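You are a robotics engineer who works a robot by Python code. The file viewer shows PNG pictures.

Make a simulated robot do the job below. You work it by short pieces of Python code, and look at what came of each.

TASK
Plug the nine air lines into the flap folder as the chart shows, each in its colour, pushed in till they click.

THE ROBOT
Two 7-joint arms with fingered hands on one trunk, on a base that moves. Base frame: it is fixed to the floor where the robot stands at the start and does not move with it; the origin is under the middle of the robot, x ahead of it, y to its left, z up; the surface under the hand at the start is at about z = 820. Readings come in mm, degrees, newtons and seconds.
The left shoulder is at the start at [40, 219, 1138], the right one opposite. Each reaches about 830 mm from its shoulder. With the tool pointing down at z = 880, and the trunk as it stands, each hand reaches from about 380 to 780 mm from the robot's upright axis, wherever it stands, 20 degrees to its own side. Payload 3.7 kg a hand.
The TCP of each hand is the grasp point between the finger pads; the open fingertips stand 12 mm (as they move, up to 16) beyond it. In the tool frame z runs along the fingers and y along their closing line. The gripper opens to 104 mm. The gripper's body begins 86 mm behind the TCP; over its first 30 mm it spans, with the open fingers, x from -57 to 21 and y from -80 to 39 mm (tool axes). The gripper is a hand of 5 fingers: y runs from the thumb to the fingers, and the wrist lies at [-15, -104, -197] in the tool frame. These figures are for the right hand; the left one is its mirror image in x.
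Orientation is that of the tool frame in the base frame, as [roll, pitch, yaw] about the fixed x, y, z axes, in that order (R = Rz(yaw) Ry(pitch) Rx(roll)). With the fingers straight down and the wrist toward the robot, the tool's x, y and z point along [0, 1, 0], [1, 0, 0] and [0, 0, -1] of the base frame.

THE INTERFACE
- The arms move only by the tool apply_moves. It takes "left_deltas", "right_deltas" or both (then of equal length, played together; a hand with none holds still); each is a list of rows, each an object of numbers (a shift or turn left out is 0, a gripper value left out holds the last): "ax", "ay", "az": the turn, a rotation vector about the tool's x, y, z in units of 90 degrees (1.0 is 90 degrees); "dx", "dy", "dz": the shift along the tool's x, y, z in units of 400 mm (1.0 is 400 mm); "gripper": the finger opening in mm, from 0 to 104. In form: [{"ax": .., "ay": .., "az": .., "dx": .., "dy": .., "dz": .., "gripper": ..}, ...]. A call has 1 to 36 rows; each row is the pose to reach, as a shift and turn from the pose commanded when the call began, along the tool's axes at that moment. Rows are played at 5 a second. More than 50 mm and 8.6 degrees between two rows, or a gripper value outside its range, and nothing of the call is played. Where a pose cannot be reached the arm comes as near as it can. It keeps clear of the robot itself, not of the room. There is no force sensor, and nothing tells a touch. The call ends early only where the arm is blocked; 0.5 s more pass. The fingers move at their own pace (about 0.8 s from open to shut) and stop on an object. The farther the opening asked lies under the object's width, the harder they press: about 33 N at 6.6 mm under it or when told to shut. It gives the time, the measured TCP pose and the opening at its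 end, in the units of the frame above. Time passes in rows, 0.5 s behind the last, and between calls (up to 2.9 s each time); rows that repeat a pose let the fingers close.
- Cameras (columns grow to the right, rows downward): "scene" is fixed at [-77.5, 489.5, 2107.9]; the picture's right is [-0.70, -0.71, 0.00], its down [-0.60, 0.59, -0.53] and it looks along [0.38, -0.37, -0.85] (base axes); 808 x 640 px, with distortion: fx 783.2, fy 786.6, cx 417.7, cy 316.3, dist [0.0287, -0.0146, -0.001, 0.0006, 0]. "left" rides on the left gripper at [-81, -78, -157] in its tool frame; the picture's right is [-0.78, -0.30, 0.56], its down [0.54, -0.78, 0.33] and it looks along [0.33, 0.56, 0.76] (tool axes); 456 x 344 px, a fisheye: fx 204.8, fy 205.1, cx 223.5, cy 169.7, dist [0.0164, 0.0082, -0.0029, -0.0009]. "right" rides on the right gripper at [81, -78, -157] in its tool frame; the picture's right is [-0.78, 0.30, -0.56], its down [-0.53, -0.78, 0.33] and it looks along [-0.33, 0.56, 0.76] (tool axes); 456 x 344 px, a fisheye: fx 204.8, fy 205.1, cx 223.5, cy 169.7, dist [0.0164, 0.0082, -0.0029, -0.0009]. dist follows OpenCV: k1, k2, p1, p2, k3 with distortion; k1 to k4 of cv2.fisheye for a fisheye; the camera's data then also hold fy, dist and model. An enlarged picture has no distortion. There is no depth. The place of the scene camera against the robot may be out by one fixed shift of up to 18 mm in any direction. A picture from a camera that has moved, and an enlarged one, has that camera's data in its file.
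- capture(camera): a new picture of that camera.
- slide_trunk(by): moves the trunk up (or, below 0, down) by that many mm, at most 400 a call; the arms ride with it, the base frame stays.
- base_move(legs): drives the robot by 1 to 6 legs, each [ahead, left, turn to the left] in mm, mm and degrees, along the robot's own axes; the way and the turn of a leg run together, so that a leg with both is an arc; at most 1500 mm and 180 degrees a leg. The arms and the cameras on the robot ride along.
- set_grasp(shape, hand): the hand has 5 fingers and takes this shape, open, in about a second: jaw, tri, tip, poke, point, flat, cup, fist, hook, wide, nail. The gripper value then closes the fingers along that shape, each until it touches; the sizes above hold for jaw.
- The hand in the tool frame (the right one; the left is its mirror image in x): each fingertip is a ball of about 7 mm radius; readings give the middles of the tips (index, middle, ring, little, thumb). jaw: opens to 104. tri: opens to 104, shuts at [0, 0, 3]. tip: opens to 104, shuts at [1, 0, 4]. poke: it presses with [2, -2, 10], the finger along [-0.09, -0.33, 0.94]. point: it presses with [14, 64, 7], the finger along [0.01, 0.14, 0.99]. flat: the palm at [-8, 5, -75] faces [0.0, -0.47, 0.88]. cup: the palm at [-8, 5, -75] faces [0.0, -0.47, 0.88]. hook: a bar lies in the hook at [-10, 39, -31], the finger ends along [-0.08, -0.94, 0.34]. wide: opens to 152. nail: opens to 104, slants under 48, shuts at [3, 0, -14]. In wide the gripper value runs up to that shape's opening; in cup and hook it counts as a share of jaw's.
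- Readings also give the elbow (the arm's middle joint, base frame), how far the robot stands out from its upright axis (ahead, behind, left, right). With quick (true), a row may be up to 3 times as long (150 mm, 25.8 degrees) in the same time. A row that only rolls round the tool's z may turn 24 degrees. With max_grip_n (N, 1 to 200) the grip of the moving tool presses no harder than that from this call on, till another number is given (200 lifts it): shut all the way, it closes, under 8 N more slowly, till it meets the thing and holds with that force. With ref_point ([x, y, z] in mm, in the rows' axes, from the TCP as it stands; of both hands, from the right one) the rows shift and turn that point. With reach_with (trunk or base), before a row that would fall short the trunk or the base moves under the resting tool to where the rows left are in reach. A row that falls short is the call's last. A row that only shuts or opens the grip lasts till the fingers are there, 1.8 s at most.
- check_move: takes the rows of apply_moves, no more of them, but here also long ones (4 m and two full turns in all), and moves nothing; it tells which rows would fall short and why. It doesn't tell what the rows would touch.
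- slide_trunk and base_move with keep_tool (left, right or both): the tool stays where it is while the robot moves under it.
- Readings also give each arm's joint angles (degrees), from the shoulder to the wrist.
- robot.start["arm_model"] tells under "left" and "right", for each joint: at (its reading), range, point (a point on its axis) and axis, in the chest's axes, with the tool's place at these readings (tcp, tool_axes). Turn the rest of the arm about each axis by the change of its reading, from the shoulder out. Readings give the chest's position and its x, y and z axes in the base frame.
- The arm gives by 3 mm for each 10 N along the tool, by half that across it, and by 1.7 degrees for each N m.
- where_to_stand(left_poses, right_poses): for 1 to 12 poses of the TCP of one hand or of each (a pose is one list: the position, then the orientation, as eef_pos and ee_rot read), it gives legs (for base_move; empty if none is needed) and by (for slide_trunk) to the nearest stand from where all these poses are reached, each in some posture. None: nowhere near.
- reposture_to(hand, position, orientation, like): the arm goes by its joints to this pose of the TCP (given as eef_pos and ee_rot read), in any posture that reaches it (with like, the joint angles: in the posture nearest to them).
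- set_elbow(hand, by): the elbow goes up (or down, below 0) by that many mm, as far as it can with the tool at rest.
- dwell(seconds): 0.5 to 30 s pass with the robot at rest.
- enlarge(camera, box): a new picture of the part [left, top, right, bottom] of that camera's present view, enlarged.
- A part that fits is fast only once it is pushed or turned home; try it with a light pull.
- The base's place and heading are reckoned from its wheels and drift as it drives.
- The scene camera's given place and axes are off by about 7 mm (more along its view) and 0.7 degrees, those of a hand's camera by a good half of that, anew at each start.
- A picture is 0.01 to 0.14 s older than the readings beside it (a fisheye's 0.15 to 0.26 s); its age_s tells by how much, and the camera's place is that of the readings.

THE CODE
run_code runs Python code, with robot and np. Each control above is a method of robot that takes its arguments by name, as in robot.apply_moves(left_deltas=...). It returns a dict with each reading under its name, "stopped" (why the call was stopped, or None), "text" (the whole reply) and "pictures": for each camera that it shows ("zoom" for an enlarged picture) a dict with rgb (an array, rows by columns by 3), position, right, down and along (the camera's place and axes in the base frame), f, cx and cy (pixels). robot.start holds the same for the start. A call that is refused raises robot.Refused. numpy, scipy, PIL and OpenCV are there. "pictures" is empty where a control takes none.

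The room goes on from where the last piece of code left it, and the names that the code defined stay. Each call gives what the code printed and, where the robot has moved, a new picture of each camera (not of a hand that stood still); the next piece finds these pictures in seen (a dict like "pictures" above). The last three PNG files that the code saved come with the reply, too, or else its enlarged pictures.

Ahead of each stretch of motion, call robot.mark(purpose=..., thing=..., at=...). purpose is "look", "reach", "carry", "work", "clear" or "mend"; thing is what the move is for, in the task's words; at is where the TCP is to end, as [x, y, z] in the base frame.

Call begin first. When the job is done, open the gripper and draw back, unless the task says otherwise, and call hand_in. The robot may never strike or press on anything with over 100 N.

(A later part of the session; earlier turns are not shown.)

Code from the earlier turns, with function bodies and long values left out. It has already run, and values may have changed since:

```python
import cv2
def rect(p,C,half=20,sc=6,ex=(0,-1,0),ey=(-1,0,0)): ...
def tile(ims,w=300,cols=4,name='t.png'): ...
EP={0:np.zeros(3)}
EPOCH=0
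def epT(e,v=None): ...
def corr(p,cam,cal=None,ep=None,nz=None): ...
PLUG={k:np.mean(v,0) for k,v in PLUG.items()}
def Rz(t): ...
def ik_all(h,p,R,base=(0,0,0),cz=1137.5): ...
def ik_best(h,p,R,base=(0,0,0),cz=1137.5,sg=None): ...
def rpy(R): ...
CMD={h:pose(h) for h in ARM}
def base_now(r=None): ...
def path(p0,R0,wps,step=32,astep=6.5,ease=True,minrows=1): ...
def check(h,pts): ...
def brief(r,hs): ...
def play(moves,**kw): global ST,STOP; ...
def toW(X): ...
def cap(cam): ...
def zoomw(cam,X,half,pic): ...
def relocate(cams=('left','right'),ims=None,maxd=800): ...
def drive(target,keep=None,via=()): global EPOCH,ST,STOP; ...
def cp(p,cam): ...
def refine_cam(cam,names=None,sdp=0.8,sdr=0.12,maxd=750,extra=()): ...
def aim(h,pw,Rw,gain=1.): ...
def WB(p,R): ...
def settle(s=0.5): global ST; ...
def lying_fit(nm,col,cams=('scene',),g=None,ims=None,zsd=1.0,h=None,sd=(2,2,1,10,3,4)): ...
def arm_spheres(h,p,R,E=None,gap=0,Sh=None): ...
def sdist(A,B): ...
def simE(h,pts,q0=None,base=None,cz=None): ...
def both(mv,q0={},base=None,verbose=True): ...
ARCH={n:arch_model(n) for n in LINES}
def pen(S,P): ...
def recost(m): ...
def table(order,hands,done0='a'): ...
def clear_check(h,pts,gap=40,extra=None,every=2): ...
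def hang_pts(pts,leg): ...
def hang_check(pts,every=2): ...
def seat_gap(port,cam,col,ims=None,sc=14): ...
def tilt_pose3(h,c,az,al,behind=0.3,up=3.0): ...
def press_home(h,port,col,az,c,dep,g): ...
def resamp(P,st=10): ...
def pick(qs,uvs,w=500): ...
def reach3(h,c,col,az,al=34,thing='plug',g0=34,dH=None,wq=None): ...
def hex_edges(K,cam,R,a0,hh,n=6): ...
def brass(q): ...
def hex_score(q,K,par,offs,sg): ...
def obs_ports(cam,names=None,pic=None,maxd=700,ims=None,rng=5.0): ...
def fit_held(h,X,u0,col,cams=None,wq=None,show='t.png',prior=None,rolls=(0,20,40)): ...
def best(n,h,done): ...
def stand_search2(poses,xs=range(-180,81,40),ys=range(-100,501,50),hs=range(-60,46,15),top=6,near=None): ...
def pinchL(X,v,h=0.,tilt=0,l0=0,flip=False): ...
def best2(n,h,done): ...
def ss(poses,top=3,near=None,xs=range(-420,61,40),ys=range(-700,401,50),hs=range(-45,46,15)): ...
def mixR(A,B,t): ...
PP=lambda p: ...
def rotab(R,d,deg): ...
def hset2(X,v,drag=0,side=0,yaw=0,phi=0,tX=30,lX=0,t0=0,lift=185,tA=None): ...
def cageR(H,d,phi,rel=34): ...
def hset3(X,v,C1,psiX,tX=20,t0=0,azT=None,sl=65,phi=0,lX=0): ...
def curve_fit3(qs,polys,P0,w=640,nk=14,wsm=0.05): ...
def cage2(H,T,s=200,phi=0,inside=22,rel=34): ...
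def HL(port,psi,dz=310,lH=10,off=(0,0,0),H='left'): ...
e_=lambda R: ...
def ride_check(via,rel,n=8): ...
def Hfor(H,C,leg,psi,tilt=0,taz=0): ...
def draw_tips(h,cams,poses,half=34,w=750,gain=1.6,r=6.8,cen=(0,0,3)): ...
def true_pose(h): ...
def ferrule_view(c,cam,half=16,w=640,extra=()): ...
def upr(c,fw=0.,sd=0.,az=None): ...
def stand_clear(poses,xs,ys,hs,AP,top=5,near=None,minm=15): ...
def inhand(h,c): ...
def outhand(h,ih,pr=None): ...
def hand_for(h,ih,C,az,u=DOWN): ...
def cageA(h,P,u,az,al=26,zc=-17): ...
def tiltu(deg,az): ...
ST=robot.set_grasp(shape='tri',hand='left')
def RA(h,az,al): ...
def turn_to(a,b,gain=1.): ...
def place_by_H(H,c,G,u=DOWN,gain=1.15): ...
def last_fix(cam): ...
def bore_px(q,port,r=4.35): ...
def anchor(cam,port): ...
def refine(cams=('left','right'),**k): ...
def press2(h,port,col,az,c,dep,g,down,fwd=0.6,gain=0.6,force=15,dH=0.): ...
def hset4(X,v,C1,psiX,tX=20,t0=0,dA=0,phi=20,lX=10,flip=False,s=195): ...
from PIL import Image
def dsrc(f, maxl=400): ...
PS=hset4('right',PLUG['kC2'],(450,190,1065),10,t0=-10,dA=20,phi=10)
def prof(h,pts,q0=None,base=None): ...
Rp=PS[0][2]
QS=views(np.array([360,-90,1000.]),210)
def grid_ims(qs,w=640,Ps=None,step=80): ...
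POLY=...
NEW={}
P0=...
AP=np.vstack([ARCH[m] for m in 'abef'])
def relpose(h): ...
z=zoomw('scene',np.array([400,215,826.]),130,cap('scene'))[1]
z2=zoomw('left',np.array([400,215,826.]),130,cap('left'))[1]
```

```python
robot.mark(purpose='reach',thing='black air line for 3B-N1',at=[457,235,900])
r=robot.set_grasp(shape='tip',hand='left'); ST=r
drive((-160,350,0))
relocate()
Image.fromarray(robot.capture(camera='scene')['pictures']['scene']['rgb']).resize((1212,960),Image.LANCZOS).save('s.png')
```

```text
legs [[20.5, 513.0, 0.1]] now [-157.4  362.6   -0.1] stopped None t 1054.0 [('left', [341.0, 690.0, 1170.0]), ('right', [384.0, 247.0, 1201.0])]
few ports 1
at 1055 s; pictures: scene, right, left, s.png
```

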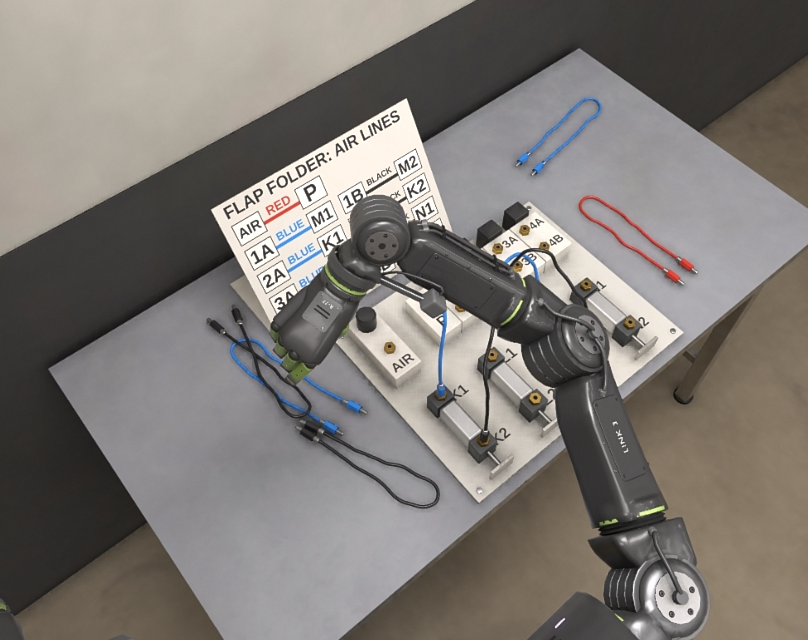

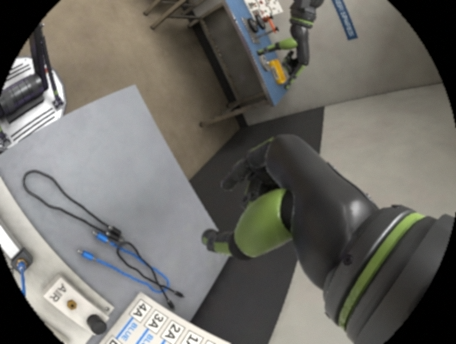

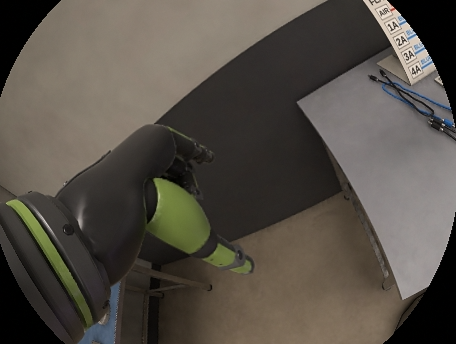

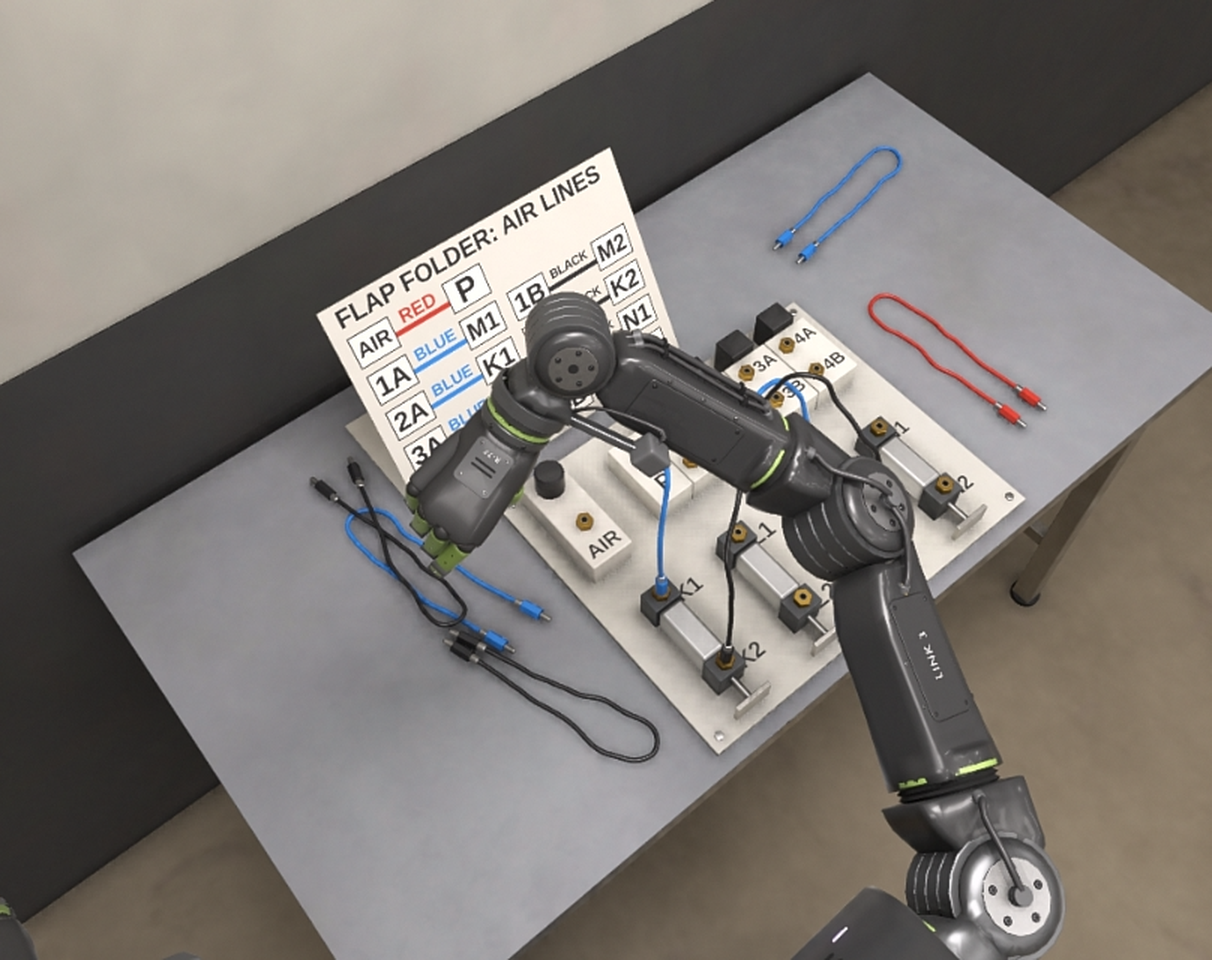

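```python
for f in [anchor,cp,corr,epT,refine_cam,zoomw,rect,last_fix]: dsrc(f)
for nm,col in [('bLA1','blue'),('bLA2','blue')]:
    g=PLUG[nm].copy(); lying_fit(nm+'s',col,cams=('scene',),g=g); lying_fit(nm+'r',col,cams=('right',),g=g,sd=(4,4,1,10,3,4))
```

```text
anchor (cam, port)
  cap cam ()/1 ->('pic', 'cam'); tuple np .round pic 'position' [] 2 ()/2 ()/1 EPOCH t3 ->key; NZ .pop key None ()/2 last_fix cam ()/1 NZ key store_subscr
  zoomw cam PP port ()/1 20 pic ()/4 1 [] ->q; bore_px ('q', 'port') ()/2 unpack_sequenc ->('uv', 'sc'); ray ('q', 'uv') ()/2 ->d; PP port ()/1 q 'position' [] - ->('v', 'v'); ('v', 'd') @ d * - ->sh;
  NZ key [] None 3 copy copy copy binary_slice epT EPOCH ()/1 0 [] .T sh @ += swap swap swap store_slice print cam 'anchored on' port 'shift' sh .round 2 ()/1 'score %.2f' sc % ()/6 RETNone
cp (p, cam)
  corr ('p', 'cam') None epT EPOCH ()/1 NZ .get cam tuple np .round p 'position' [] 2 ()/2 ()/1 EPOCH t3 ()/1 ()/5 RET
corr (p, cam, cal=None, ep=None, nz=None)
  cal pop_jump_if_no CAL cam [] jump_forward cal ->cal;
  axes p ()/1 ->A; dict p ()/1 ->('q', 'p'); 'position' [] ('A', 'cal') None 3 binary_slice @ + ->('pos', 'A'); Rot .from_rotvec cal 3 None binary_slice True ('degrees',) ()/2 .as_matrix ()/0 @ ->A;
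  nz pop_jump_if_no ('pos', 'nz') None 3 binary_slice + ->pos; Rot .from_rotvec nz 3 None binary_slice True ('degrees',) ()/2 .as_matrix ()/0 A @ ->A;
  cam 'scene' bool(!=) pop_jump_if_fa ep pop_jump_if_no
  ep 0 [] pos @ ep 1 [] + ->('pos', 'ep'); 0 [] A @ ->A;
  q .update ('pos', 'A') None None s2 0 t2 [] A None None s2 1 t2 [] A None None s2 2 t2 [] ('position', 'right', 'down', 'along') ()/4 q RET
epT (e, v=None)
  v pop_jump_if_no EP e [] jump_forward v ->v;
  Rot .from_euler 'z' v 2 [] True ('degrees',) ()/3 .as_matrix ()/0 ->R; np .array l0 EPC e [] list_extend 0.0 list_append ()/1 ->c;
  ('R', 'c') ('R', 'c') @ - np .array v 0 [] v 1 [] 0 l3 ()/1 + t2 RET
refine_cam (cam, names=None, sdp=0.8, sdr=0.12, maxd=750, extra=())
  cap cam ()/1 ->pic; cam tuple np .round pic 'position' [] 2 ()/2 ()/1 EPOCH t3 ->key; NZ .pop key None ()/2
  obs_ports cam ('names', 'pic') maxd ()/4 ->ob;
  ob to_bool pop_jump_if_tr print cam 'no ports' ()/2 RETNone
  epT EPOCH ()/1 ->T;
  T cam ob sdp sdr t5 <code> make_function set_function_a ->f;
  least_squares f np .zeros 6 ()/1 'soft_l1' 2 ('loss', 'f_scale') ()/4 ->('s', 's'); .x NZ key store_subscr
  print cam 'pose fix' s .x .round 2 ()/1 'sd' np .sqrt np .diag np .linalg .inv s .jac .T s .jac @ ()/1 ()/1 ()/1 .round 2 ()/1 'ports' ob get_iter o swap l0 swap get_iter for_iter ->('o', 'o'); 'port' [] list_append jump_backward end_for swap ->o; 'rms' round 0.12 np .sqrt np .mean s .fun None -6 binary_slice 2 ** ()/1 3 * ()/1 * 2 ()/2 ()/9 s .x RET
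  swap
  swap ->o; reraise
zoomw (cam, X, half, pic)
  cp ('pic', 'cam') ()/2 ->q; proj ('q', 'X') ()/2 0 [] ->uv; SZ cam [] unpack_sequenc ->('W', 'H');
  np .array X ()/1 q 'position' [] - ->('d', 'd'); q 'along' [] @ np .linalg .norm d ()/1 / ->ca;
  3 uv 0 [] swap copy bool(<) pop_jump_if_fa W 3 - bool(<) pop_jump_if_fa jump_forward RET(None, None) 3 uv 1 [] swap copy bool(<) pop_jump_if_fa H 3 - bool(<) pop_jump_if_fa jump_forward RET(None, None) ca 0.45 bool(<) pop_jump_if_fa RET(None, None)
  max ('half', 'pic') 'f' [] * np .linalg .norm d ()/1 / cam 'scene' bool(==) pop_jump_if_fa 30 jump_forward 16 ()/2 ->h;
  int max uv 0 [] h - 0 ()/2 ()/1 int max uv 1 [] h - 0 ()/2 ()/1 int min uv 0 [] h + W ()/2 ()/1 int min uv 1 [] h + H ()/2 ()/1 l4 ->box;
  robot .enlarge ('cam', 'box') ('camera', 'box') ()/2 'pictures' [] 'zoom' [] ->p;
  p cp ('p', 'cam') ()/2 t2 RET
  push_exc_info
  robot .Refused check_exc_matc pop_jump_if_fa ->e; pop_except None ->e; delete_fast RET(None, None)
  None ->e; delete_fast reraise
  reraise
  copy pop_except reraise
rect (p, C, half=20, sc=6, ex=(0, -1, 0), ey=(-1, 0, 0))
  int 2 half * sc * ()/1 ->n; np .arange n ()/1 n 1 - 2 / - sc / ->t;
  np .meshgrid ('t', 't') 'ij' ('indexing',) ()/3 unpack_sequenc ->('V', 'U');
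  np .array C float ()/2 U (Ellipsis, None) [] np .array ex float ()/2 * + V (Ellipsis, None) [] np .array ey float ()/2 * + ->P;
  proj ('p', 'P') .reshape -1 3 ()/2 ()/2 .reshape ('n', 'n') 2 ()/3 .astype np .float32 ()/1 ->uv;
  cv2 .remap p 'rgb' [] uv (Ellipsis, 0) [] uv (Ellipsis, 1) [] cv2 .INTER_CUBIC ()/4 P t2 RET
last_fix (cam)
  NZ get_iter k swap l0 swap get_iter for_iter ->('k', 'k'); 0 [] cam bool(==) pop_jump_if_tr jump_backward k 2 [] EPOCH bool(==) pop_jump_if_tr jump_backward NZ k [] pop_jump_if_no jump_backward np .any NZ k [] ()/1 to_bool pop_jump_if_tr jump_backward k list_append jump_backward end_for ->ks; ->k; NZ ks -1 [] [] .copy ()/0 RET
  swap
  swap ->k; reraise
bLA1s ('scene',) [ 441.4  141.9 -164.5] z 829.4 pitch 0.1 roll 0 score 1.29 next [-0.  0.  0.]
bLA1r ('right',) [ 438.2  140.9 -164.8] z 829.3 pitch 0.5 roll -1 score 1.21 next [-0. -0.  0.]
bLA2s ('scene',) [ 440.8  198.2 -166.9] z 829.4 pitch 0.1 roll -1 score 1.28 next [-0.  0.  0.]
bLA2r ('right',) [ 437.9  197.2 -167.4] z 829.3 pitch 0.9 roll 1 score 1.19 next [-0. -0.  0.]
at 1063 s; pictures: 7800_zoom.png, 7802_zoom.png, 7804_zoom.png
```

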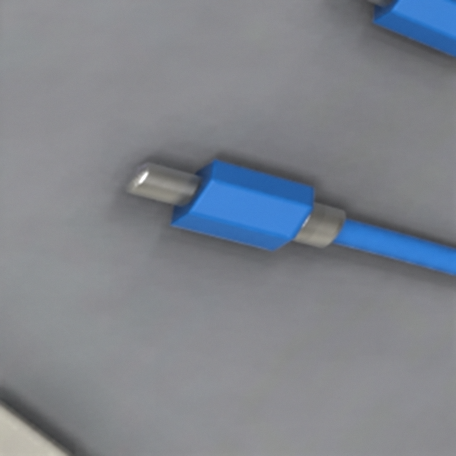

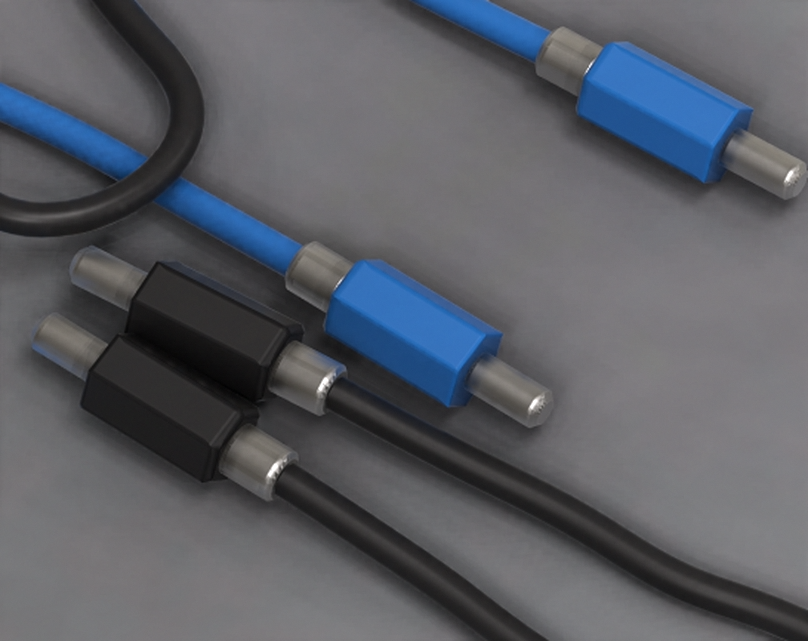

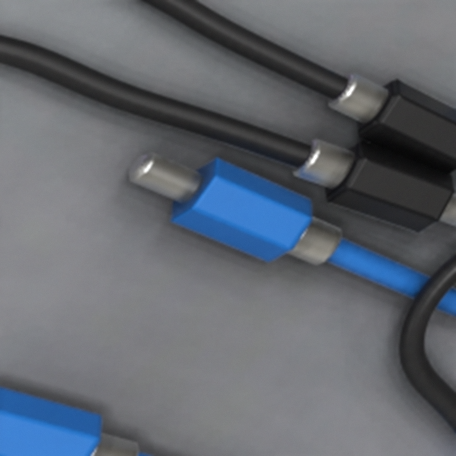

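```python
EP[EPOCH]=EP[EPOCH]+np.array([3.05,1.0,0])
def topgrid(cam,C,half,sc,grid=20,z=825.8,marks=()):
    C=np.array([C[0],C[1],z],float)
    q=zoomw(cam,C,half*1.15,cap(cam))[1]
    im,P=rect(q,C,half=half,sc=sc); im=np.clip(im.astype(float)*1.3,0,255).astype(np.uint8).copy(); n=im.shape[0]
    def px_(x,y): return (int(round((C[1]-y)*sc+(n-1)/2)),int(round((C[0]-x)*sc+(n-1)/2)))
    for x in range(int(np.ceil((C[0]-half)/grid))*grid,int(C[0]+half),grid):
        for y in range(int(np.ceil((C[1]-half)/grid))*grid,int(C[1]+half),grid):
            cv2.drawMarker(im,px_(x,y),(255,255,0),cv2.MARKER_CROSS,5,1)
        cv2.putText(im,str(x),(2,px_(x,0)[1]+4),0,0.4,(255,0,0),1)
    for y in range(int(np.ceil((C[1]-half)/grid))*grid,int(C[1]+half),grid): cv2.putText(im,str(y),(px_(0,y)[0]-12,12),0,0.4,(255,0,0),1)
    for m in marks: cv2.circle(im,px_(m[0],m[1]),int(m[2]*sc),(0,255,0),1)
    return im
TH=[(382,207),(400,222),(425,235),(450,243)]
tile([topgrid(c,(410,220),90,5,marks=[(*t,7) for t in TH]) for c in ('scene','right')],w=900,cols=2)
```

```text
at 1066 s; pictures: t.png
```

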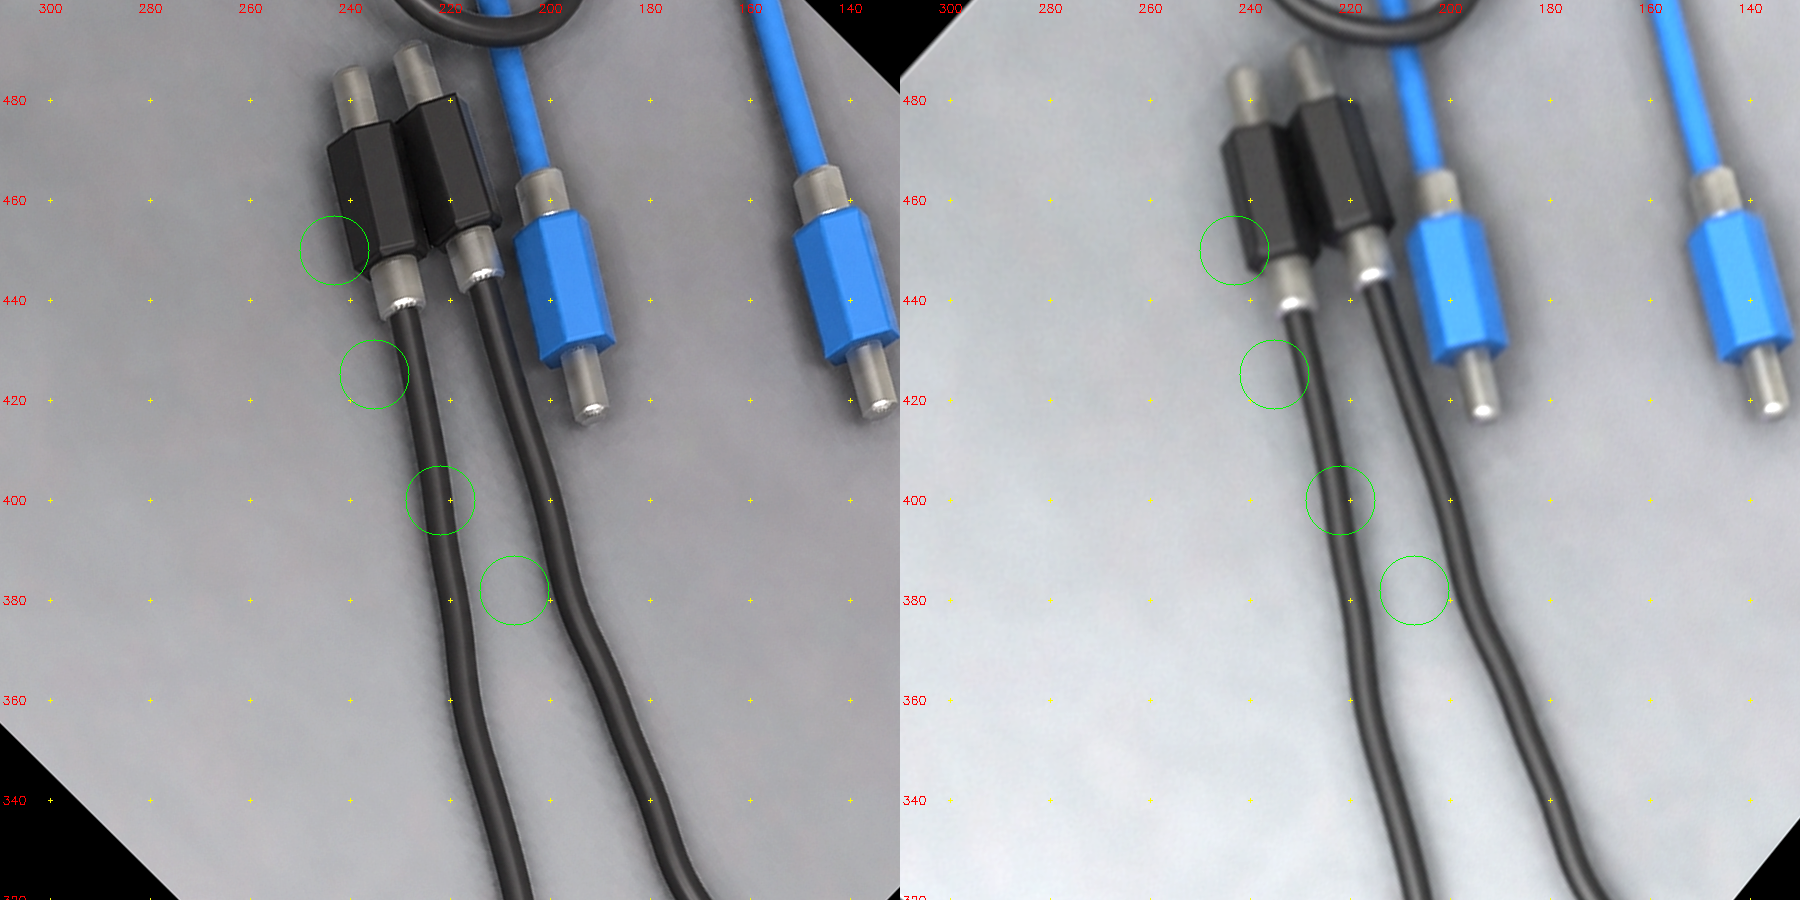

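```python
THB=np.array([0,-21.5,3.0])
def thumb_pose(xy,z): return np.array([xy[0],xy[1],z])-Rp@THB,Rp
pr,Rr=CMD['right']; pl,Rl=CMD['left']
ptr=path(pr,Rr,[WB(*thumb_pose((388,210),930)),WB(*thumb_pose((390,210),855))],step=40,astep=7)
_,pH,RH=PS[2]
WL=WB(pH-90*RH[:,2]+np.array([-10,60,20]),RH)
ptl=path(pl,Rl,[WL],step=36,astep=7)
both({'left':ptl,'right':ptr}); clear_check('right',ptr,27); clear_check('left',ptl,44); print(WL[0])
```

```text
left 11 rows; min margin -14 end -14 jump 12 q [-75, 161, 88, 102, 60, -101, 120] elbow [ 180.  667. 1202.]
right 11 rows; min margin 26 end 42 jump 4 q [70, 36, -69, 74, 104, -73, -75] elbow [ 137.  -23. 1040.]
  arms gap 135 at row 10 spheres [5, 27] end 135
right (tube, chart/knob, lowest): [(-158, 341, 1156), (-126, 286, 1099), (-92, 241, 1028), (-50, 211, 956), (-12, 187, 885), (5, 163, 847)]
left (tube, chart/knob, lowest): [(-611, 680, 1144), (-542, 621, 1115), (-473, 555, 1086), (-406, 489, 1058), (-341, 423, 1030), (-308, 389, 1015)]
[ 370.77882686  406.74212657 1029.53618404]
at 1066 s; pictures: none, as the robot has not moved
```

```python
dsrc(simE); dsrc(arm_spheres); dsrc(stand_clear)
b=base_now()[0]; print(b)
def sols(h,p,R,base,gap=27,n=10,cz=1125):
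    q,E,m=ik_all(h,p,R,base,cz); k=np.where(m>5)[0]
    k=k[np.argsort(E[k,2])]
    for i in k[::max(1,len(k)//n)]:
        S=arm_spheres(h,p,R,E[i],gap); pe=pen(S,AP)
        print(q[i].round().astype(int),E[i].round(),'m',round(m[i]),'pen',round(pe.max()),AP[pe.argmax()].round() if len(pe)==len(AP) else '')
sols('right',*thumb_pose((390,210),831),b)
print()
sols('left',pH,RH,b)
```

```text
simE (h, pts, q0=None, base=None, cz=None)
  base_now ()/0 unpack_sequenc ->('b', 'z'); base pop_jump_if_no b jump_forward base ->('base', 'cz'); copy to_bool pop_jump_if_tr z ->cz;
  np .array q0 pop_jump_if_no ST h '_joint angles' + [] jump_forward q0 ()/1 ->q; l0 ->out; np .array ST h '_elbow' + [] ()/1 ->E0;
  pts get_iter for_iter unpack_sequenc ->('p', 'R');
  ik_all ('h', 'p') ('R', 'base') cz ()/5 ->r;
  r pop_jump_if_no out .append ('q', 'E0') -99 0 t4 ()/1 jump_backward
  r unpack_sequenc ->('Q', 'E'); ->m; np .linalg .norm ('Q', 'q') - 1 ('axis',) ()/2 ->dq; dq 0.5 * np .maximum dq 30 - 0 ()/2 2 * + 1.0 np .maximum 25 m - 0 ()/2 * + 5 np .maximum 3 m - 0 ()/2 * + .argmin ()/0 ->i;
  np .abs Q i [] q - ()/1 .max ()/0 ->j; Q i [] ->('q', 'E'); i [] ->('E0', 'out'); .append ('q', 'E0') m i [] j t4 ()/1 jump_backward
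  end_for
  out RET
arm_spheres (h, p, R, E=None, gap=0, Sh=None)
  hand_spheres ('h', 'gap') ()/2 ->S; np .c_ ('p', 'S') None None s2 None 3 s2 t2 [] R .T @ + S None None s2 3 t2 [] t2 [] ->X;
  E pop_jump_if_no
  X 23 None 3 s2 t2 [] ->W; np .vstack X l1 np .linspace 0.16666666666666666 1 6 ()/3 get_iter t swap l0 swap get_iter for_iter ->t; np .r_ ('W', 'E') W - t * + t 1 bool(<) pop_jump_if_fa 48 jump_forward 60 t2 [] list_append jump_backward end_for swap ->t; + ()/1 ->X;
  Sh pop_jump_if_no np .vstack X l1 (0.25, 0.5, 0.75) get_iter t swap l0 swap get_iter for_iter ->t; np .r_ ('E', 'Sh') E - t * + 55 t2 [] list_append jump_backward end_for swap ->t; + ()/1 ->X;
  X RET
  swap
  swap ->t; reraise
  swap
  swap ->t; reraise
stand_clear (poses, xs, ys, hs, AP, top=5, near=None, minm=15)
  l0 ->out;
  xs get_iter for_iter ->x;
  ys get_iter for_iter ->y;
  x 55 0.087 y * + bool(>) pop_jump_if_tr np .hypot x LEG_L 0 [] - y LEG_L 1 [] - ()/2 315 bool(<) pop_jump_if_tr np .hypot x 100 - y 810 + ()/2 325 bool(<) pop_jump_if_fa jump_backward
  hs get_iter for_iter ->hd;
  l0 ->m; l0 ->cl;
  poses get_iter for_iter unpack_sequenc ->('h', 'p'); ->R;
  ik_best ('h', 'p') R ('x', 'y') hd t3 -1 ('sg',) ()/5 unpack_sequenc ->mm; ->Q; ->E; m .append mm ()/1
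  mm minm bool(<) pop_jump_if_fa jump_forward
  cl .append pen arm_spheres ('h', 'p') R E 20 ()/5 22 None binary_slice AP ()/2 .max ()/0 neg ()/1 jump_backward
  end_for
  len cl ()/1 len poses ()/1 bool(==) pop_jump_if_tr jump_backward out .append min min m ()/1 40 ()/2 0.3 min min cl ()/1 60 ()/2 * + near pop_jump_if_no 0.02 np .hypot ('x', 'near') 0 [] - ('y', 'near') 1 [] - ()/2 * jump_forward 0 - ('x', 'y') hd t3 np .round m ()/1 .astype int ()/1 .tolist ()/0 np .round cl ()/1 .astype int ()/1 .tolist ()/0 t4 ()/1 jump_backward
  end_for jump_backward
  end_for jump_backward
  end_for
  out .sort <code> make_function ('key',) ()/1
  out None top binary_slice get_iter for_iter ->o; print '  ' o 1 None binary_slice ()/2 jump_backward end_for
  out RET
[-158.   363.9   -0.1]
[ 49  20 -27  73  71 -96 -79] [120.  46. 941.] m 6 pen 5 [230.  36. 952.]
[  51   24  -34   73 -102   91  102] [122.  28. 955.] m 13 pen 12 [235.  31. 971.]
[ 56  29 -46  73 -93  84 103] [126.   4. 980.] m 25 pen 17 [238.  29. 980.]
[ 60  32 -55  73  93 -79 -77] [129.  -8. 999.] m 34 pen 16 [242.  27. 989.]
[ 68  35 -69  73 103 -71 -78] [ 134.  -21. 1030.] m 44 pen 12 [ 255.   17. 1014.]
[ 73  37 -79  73 -70  67 101] [ 138.  -27. 1052.] m 48 pen 9 [ 261.   12. 1021.]
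[ 81  37 -94  73 -59  60  97] [ 144.  -28. 1085.] m 53 pen -1 [ 261.   12. 1021.]
[  87   36 -104   73  -51   56   94] [ 149.  -26. 1108.] m 43 pen -10 [ 266.    7. 1027.]
[  95   34 -118   73  143  -51  -93] [ 155.  -16. 1140.] m 21 pen -25 [ 266.    7. 1027.]
[  99   31 -127   73  -27   48   82] [ 159.   -5. 1160.] m 20 pen -33 [ 350.   14. 1041.]

[  65    0  -64   86   12 -110   97] [174. 566. 998.] m 5 pen -201 [ 350.   14. 1041.]
[  72    3  -73   86 -157  107  -74] [ 187.  581. 1033.] m 7 pen -201 [ 350.   14. 1041.]
[  77    4  -79   86 -150  105  -69] [ 194.  587. 1058.] m 10 pen -201 [ 350.   14. 1041.]
[  82    5  -86   86   37 -102  116] [ 198.  591. 1084.] m 13 pen -201 [ 350.   14. 1041.]
[  88    5  -92   86 -137   98  -60] [ 201.  591. 1111.] m 17 pen -201 [ 350.   14. 1041.]
[  93    4  -99   86 -130   94  -56] [ 201.  589. 1138.] m 21 pen -201 [ 350.   14. 1041.]
[  98    3 -105   86 -125   89  -52] [ 198.  583. 1164.] m 26 pen -201 [ 350.   14. 1041.]
[ 103    2 -111   86   61  -85  131] [ 194.  575. 1189.] m 25 pen -201 [ 350.   14. 1041.]
[ 108    0 -117   86 -114   80  -47] [ 188.  564. 1213.] m 23 pen -201 [ 350.   14. 1041.]
[ 112   -3 -123   86   71  -74  135] [ 179.  550. 1235.] m 20 pen -201 [ 350.   14. 1041.]
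[ 117   -6 -129   86 -104   69  -43] [ 169.  535. 1254.] m 17 pen -201 [ 350.   14. 1041.]
[ 121  -10 -134   86  -98   63  -42] [ 157.  517. 1270.] m 13 pen -201 [ 350.   14. 1041.]
[ 124  -14 -140   86  -93   58  -41] [ 144.  498. 1284.] m 7 pen -201 [ 350.   14. 1041.]
at 1066 s; pictures: none, as the robot has not moved
```

```python
v2=np.array([455,258,10.])
for C1,psiX,dA,phi in [((450,190,1065),10,20,10),((450,260,1065),10,20,10),((450,260,1065),0,10,20),((450,300,1065),10,10,20),((440,300,1065),20,0,20),((440,280,1065),0,0,20),((440,300,1065),0,0,0)]:
    S_=hset4('right',v2,C1,psiX,t0=-10,dA=dA,phi=phi)
    o=[ik_best(h,p,R,b,1125) for h,p,R in S_]
    print(C1,psiX,dA,phi,[round(x[0]) for x in o],S_[2][1].round(),'psiH',round(np.degrees(np.arctan2(S_[2][2][1,1],S_[2][2][0,1]))),o[2][1].round(),o[2][2].round(),'gap',round(sdist(arm_spheres('right',*S_[1][1:],o[1][2],14),arm_spheres('left',*S_[2][1:],o[2][2],32))[0]))
dsrc(check)
```

```text
(450, 190, 1065) 10 20 10 [33, 55, 26] [401. 334. 923.] psiH 37 [ 101.    3. -108.   86.   58.  -87.  129.] [ 197.  580. 1177.] gap 52
(450, 260, 1065) 10 20 10 [33, 54, 33] [401. 404. 923.] psiH 37 [ 106.   13. -114.   97.   59.  -82.  131.] [ 187.  638. 1202.] gap 52
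(450, 260, 1065) 0 10 20 [33, 50, 39] [442. 412. 923.] psiH 25 [  97.   20. -107.   96.   41.  -76.  117.] [ 186.  676. 1157.] gap 61
(450, 300, 1065) 10 10 20 [33, 55, 31] [416. 448. 923.] psiH 35 [ 104.   20. -116.  102.   47.  -82.  131.] [ 180.  678. 1191.] gap 61
(440, 300, 1065) 20 0 20 [33, 57, 30] [393. 444. 923.] psiH 35 [ 105.   21. -116.  107. -133.   85.  -46.] [ 179.  679. 1193.] gap 76
(440, 280, 1065) 0 0 20 [33, 48, 45] [445. 432. 923.] psiH 15 [ 91.  29. -99.  99.  36. -69. 103.] [ 170.  722. 1125.] gap 76
(440, 300, 1065) 0 0 0 [33, 48, 53] [440. 451. 922.] psiH 0 [ 90.  34. -92.  91.  62. -59.  70.] [ 158.  744. 1124.] gap 84
check (h, pts)
  robot .check_move () m0 h '_deltas' + rows_of ('h', 'pts') ()/2 None 36 binary_slice m1 dict_merge ()/1 ->r; print r 'text' [] ()/1 r RET
at 1066 s; pictures: none, as the robot has not moved
```

```python
PS=hset4('right',v2,(440,265,1065),8,t0=-10,dA=5,phi=10)
_,pH,RH=PS[2]; print(pH.round(),np.degrees(np.arctan2(RH[1,1],RH[0,1])))
WL=WB(pH-70*RH[:,2]+np.array([-15,50,15]),RH)
ptl=path(pl,Rl,[WL],step=32,astep=7)
ptr=path(pr,Rr,[WB(*thumb_pose((389,210),905))],step=38,astep=7)
both({'left':ptl,'right':ptr}); clear_check('right',ptr,27); print(WL[0]); check('left',ptl); check('right',ptr);
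```

```text
[415. 414. 923.] 20.348159947474155
left 10 rows; min margin 2 end 2 jump 9 q [-62, 145, 66, 111, 62, -69, 108] elbow [ 126.  752. 1244.]
right 10 rows; min margin 26 end 39 jump 4 q [75, 36, -69, 76, 106, -76, -72] elbow [ 141.  -27. 1065.]
  arms gap 175 at row 9 spheres [5, 3] end 175
right (tube, chart/knob, lowest): [(-141, 316, 1136), (-114, 268, 1069), (-76, 230, 1001), (-37, 205, 933), (-18, 194, 897)]
[ 387.52515831  479.45915668 1005.22057736]
every row is in reach
left fingertips at the last pose, as now bent (base frame): [[442.0, 501.0, 1010.0], [373.0, 497.0, 1048.0], [363.0, 512.0, 1052.0], [357.0, 523.0, 1056.0], [333.0, 460.0, 996.0]]
every row is in reach
right fingertips at the last pose, as now bent (base frame): [[378.0, 263.0, 904.0], [385.0, 231.0, 956.0], [400.0, 231.0, 966.0], [409.0, 232.0, 975.0], [391.0, 205.0, 905.0]]
at 1068 s; pictures: scene
```

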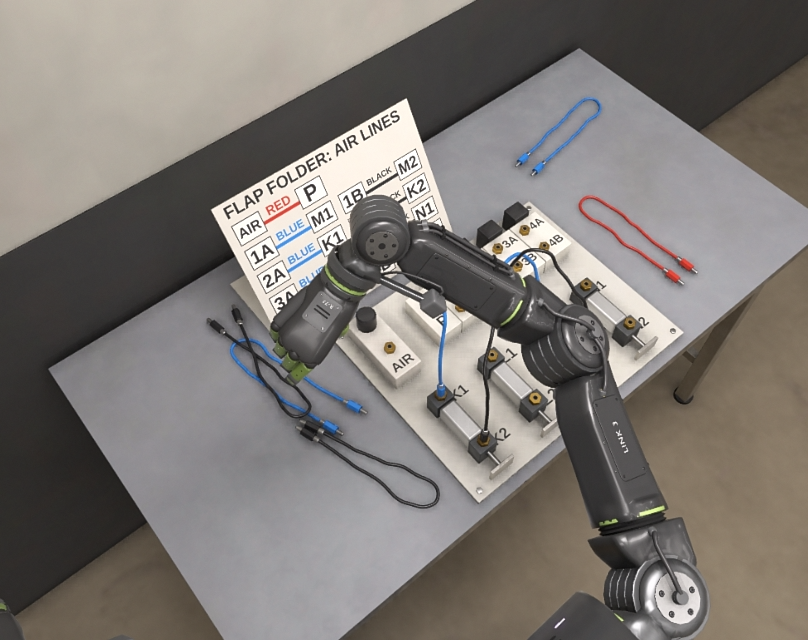

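```python
m_,q_,E_=ik_best('left',*WL,base_now()[0],1125,-1); print(m_,q_.round(),E_.round())
robot.mark(purpose='reach',thing='black air line for 3B-N1 (holding hand)',at=[float(x) for x in WL[0]])
r=robot.reposture_to(hand='left',position=[float(x) for x in WL[0]],orientation=[float(x) for x in rpy(WL[1])],like=[float(x) for x in q_]); ST=r; print(r['stopped'],r['time']); CMD['left']=WL; brief(r,['left'])
robot.mark(purpose='reach',thing='black air line for 3B-N1',at=[float(x) for x in ptr[-1][0]])
r=play({'right':(ptr,27)})
```

```text
33.225638362645554 [103.  38. -95. 111.  55. -81. 100.] [ 139.  765. 1180.]
None 1073.3
t 1073.3 stopped None
left [ 388.2  477.8 1006.1] err [ 0.7 -1.7  0.9] [-0.   0.2  0.1] gap 97.3 tips [0.3, 57.4, 3.0] [0.3, -59.5, 2.0] q [103, 39, -94, 111, 56, -81, 100] elbow [135.7, 766.3, 1177.6] cz 1123.6
t 1075.9 stopped None
right [383.1 235.3 908.3] err [-1.   1.6  0.3] [-0.1 -0.2  0. ] gap 23.7 tips [0.3, 19.9, 4.7] [-0.6, -22.2, 3.4] q [78, 37, -74, 77, 109, -73, -72] elbow [138.6, -30.3, 1078.5] cz 1125.9
at 1076 s; pictures: scene, right, left
```

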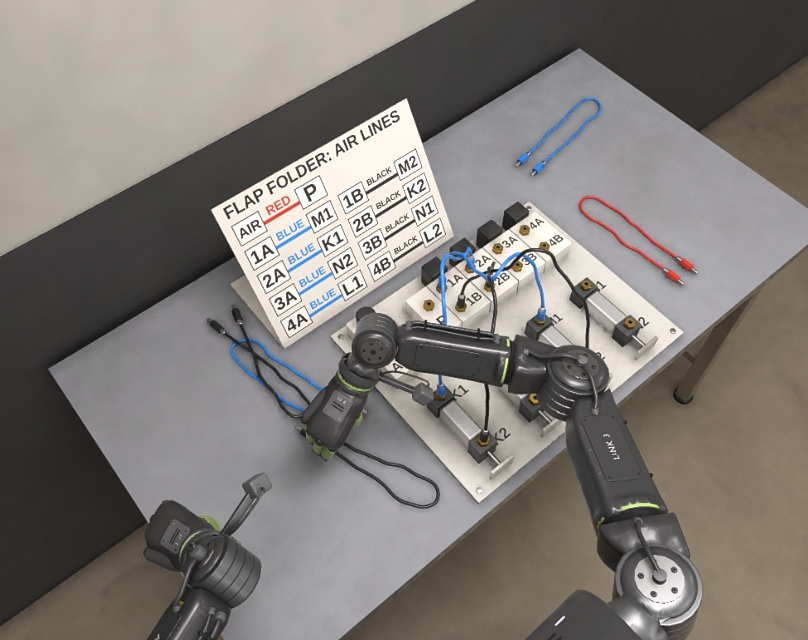

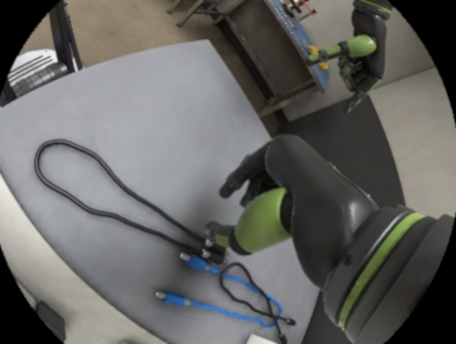

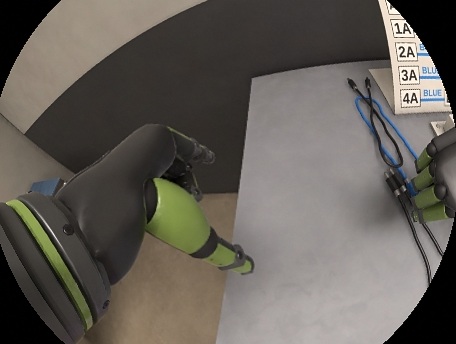

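```python
r=robot.set_elbow(hand='right',by=75); ST=r; brief(r,['right'])
settle(0.5)
for nm,col in [('bLA1','blue'),('bLA2','blue')]:
    g=PLUG[nm].copy(); lying_fit(nm+'r',col,cams=('right',),g=g,sd=(3,3,1,10,3,4))
print(true_pose('right')[0], toW(CMD['right'][0]))
TH=[(390,210),(405,224),(428,236),(452,243)]
pts=path(*CMD['right'],[aim('right',*thumb_pose(TH[0],831))],step=20)+[aim('right',*thumb_pose(t,831)) for t in TH[1:]]
both({'right':pts}); clear_check('right',pts,27,every=1)
tile([topgrid(c,(410,220),90,5,marks=[(*t,7) for t in TH]) for c in ('right','left')],w=900,cols=2)
```

```text
t 1079.2 stopped None
right [381.8 236.5 908.5] err [-2.3  2.8  0.5] [-0.1 -0.2  0. ] gap 23.8 tips [0.3, 19.9, 4.7] [-0.6, -22.2, 3.4] q [97, 37, -106, 77, 132, -59, -80] elbow [142.2, -35.3, 1153.0] cz 1123.8
bLA1r ('right',) [ 441.2  141.4 -164.9] z 829.3 pitch 0.9 roll 0 score 1.24 next [ 0. -0. -0.]
bLA2r ('right',) [ 440.6  197.9 -167.2] z 829.3 pitch 1.0 roll -1 score 1.19 next [ 0.  0. -0.]
[380.22631682 230.17187086 909.7862003 ] [383.72698645 230.84986118 907.95442326]
right 9 rows; min margin 31 end 31 jump 12 q [84, 19, -100, 44, 133, -65, -94] elbow [ 186.   60. 1089.]
  arms gap 177 at row 0 spheres [5, 3] end 185
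right (tube, chart/knob, lowest): [(-46, 188, 888), (-37, 178, 871), (-27, 167, 855), (-18, 155, 838), (-12, 147, 827), (-9, 143, 821), (-15, 140, 821), (-24, 133, 821), (-39, 126, 821)]
at 1085 s; pictures: scene, t.png
```

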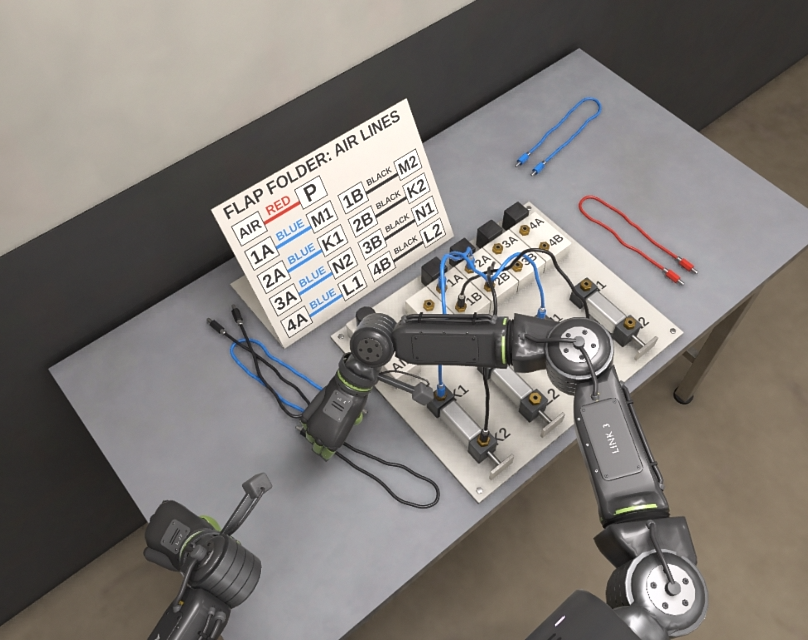

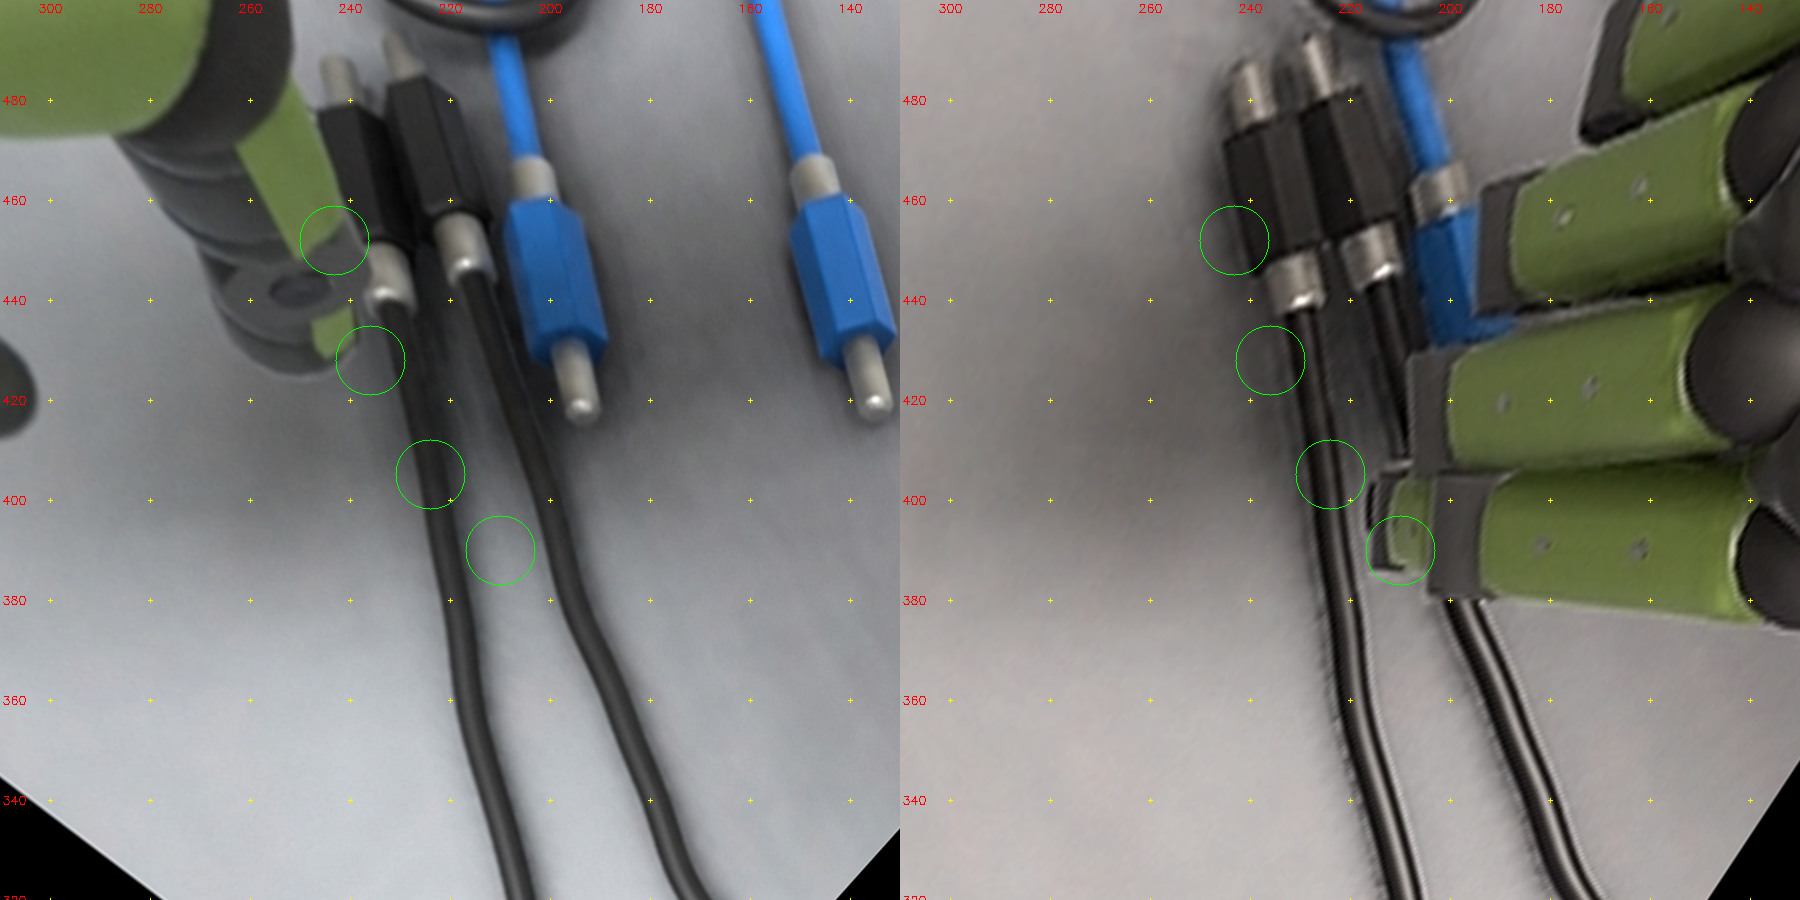

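```python
robot.mark(purpose='reach',thing='black air line for 3B-N1 (part its plug from the other)',at=[float(x) for x in pts[-1][0]])
W=[aim('right',*thumb_pose(t,830.8)) for t in TH]
p1=path(*CMD['right'],[W[0]],step=22)
p2=path(*W[0],W[1:],step=10)
r=play({'right':(p1+[W[0]]+p2,27)})
settle(0.5); print(true_pose('right')[0], thumb_pose(TH[-1],830.8)[0])
tile([topgrid(c,(440,240),70,6,z=829.5) for c in ('right','left')],w=840,cols=2)
```

```text
t 1089.7 stopped None
right [450.4 268.5 832.1] err [-0.2  1.2  0.2] [0.1 0.2 0.2] gap 22.2 tips [1.0, 13.5, 2.5] [-0.5, -14.9, 1.9] q [85, 19, -101, 45, 134, -64, -94] elbow [184.5, 59.4, 1094.0] cz 1125.2
[448.69328868 261.75147133 835.18899117] [446.72698645 263.84986118 833.75442326]
at 1091 s; pictures: scene, right, t.png
```

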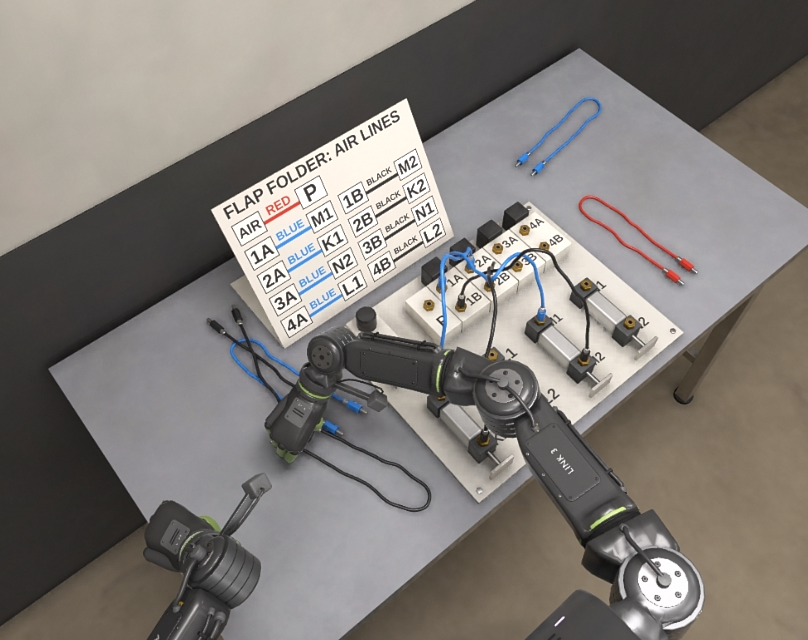

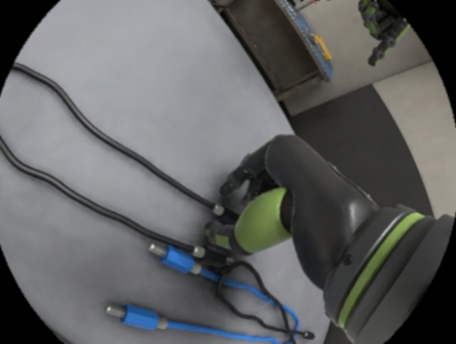

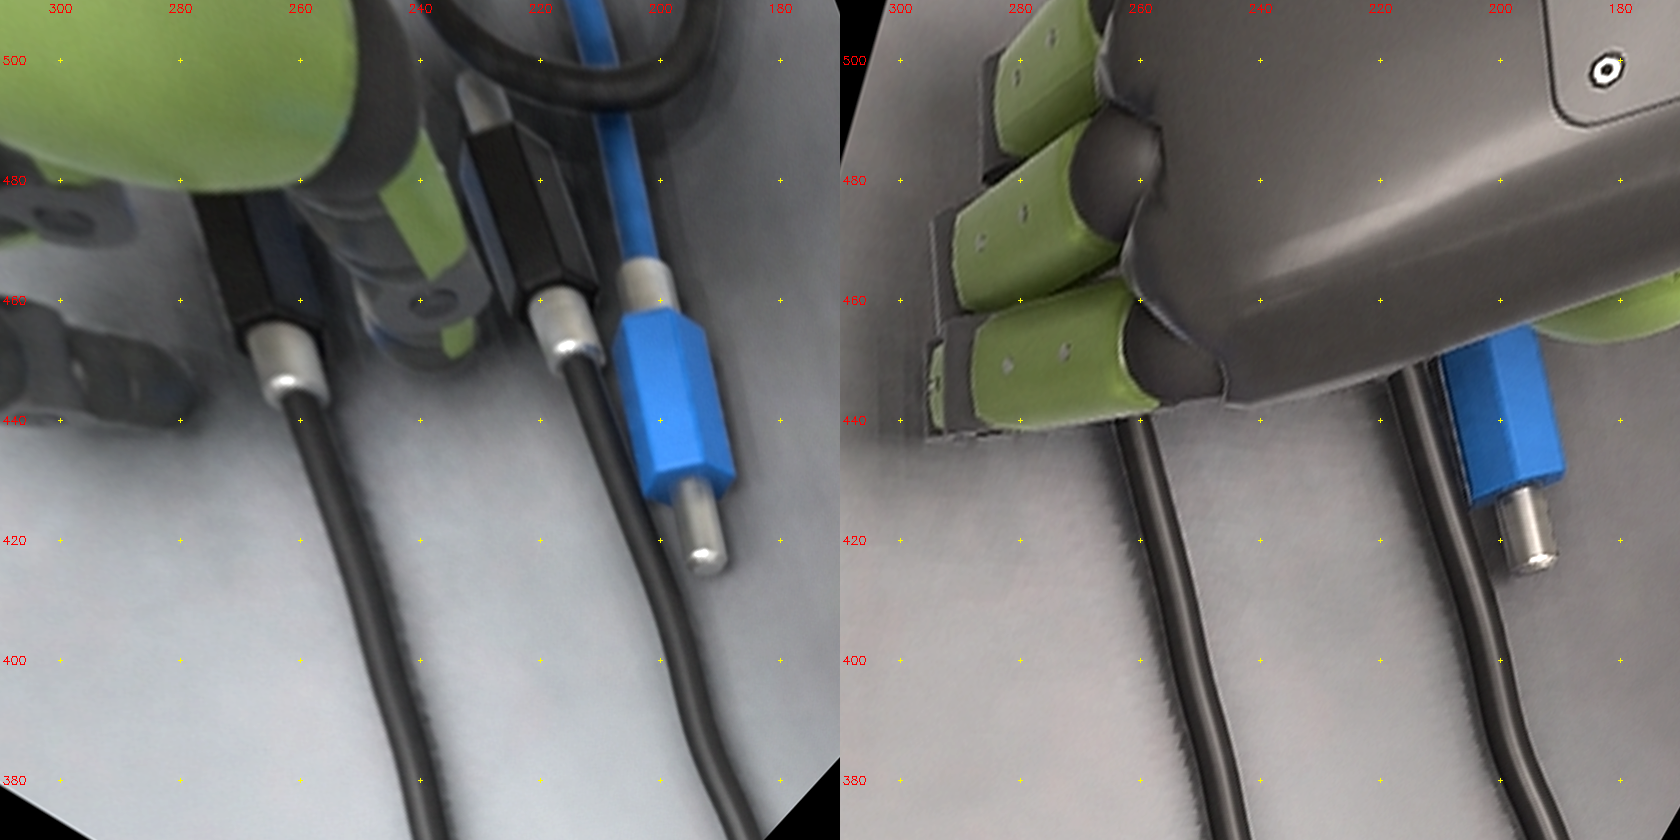

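```python
print(ST['right_fingertips'],ST['right_finger_gap'])
ims=[]
c=lying_fit('kC2','black',cams=('right',),g=np.array([465,266,14.]),ims=ims,h='right',sd=(2,2,0.6,10,2,3),zsd=0.5)
lying_fit('bLA1r','blue',cams=('right',),g=PLUG['bLA1'].copy(),ims=ims)
tile(ims,w=600,cols=2)
```

```text
[[1.0, 22.8, 4.6], [-8.1, -4.4, -46.7], [-24.0, -7.0, -54.4], [-36.7, -7.9, -62.4], [0.2, -23.9, 3.8]] 29.0
kC2 ('right',) [465.5 267.5  16.3] z 829.5 pitch -0.2 roll -1 score 0.80 next [-0. -0.  0.]
bLA1r ('right',) [ 442.1  142.1 -164.8] z 829.4 pitch 0.1 roll 1 score 1.21 next [ 0. -0. -0.]
at 1096 s; pictures: t.png
```

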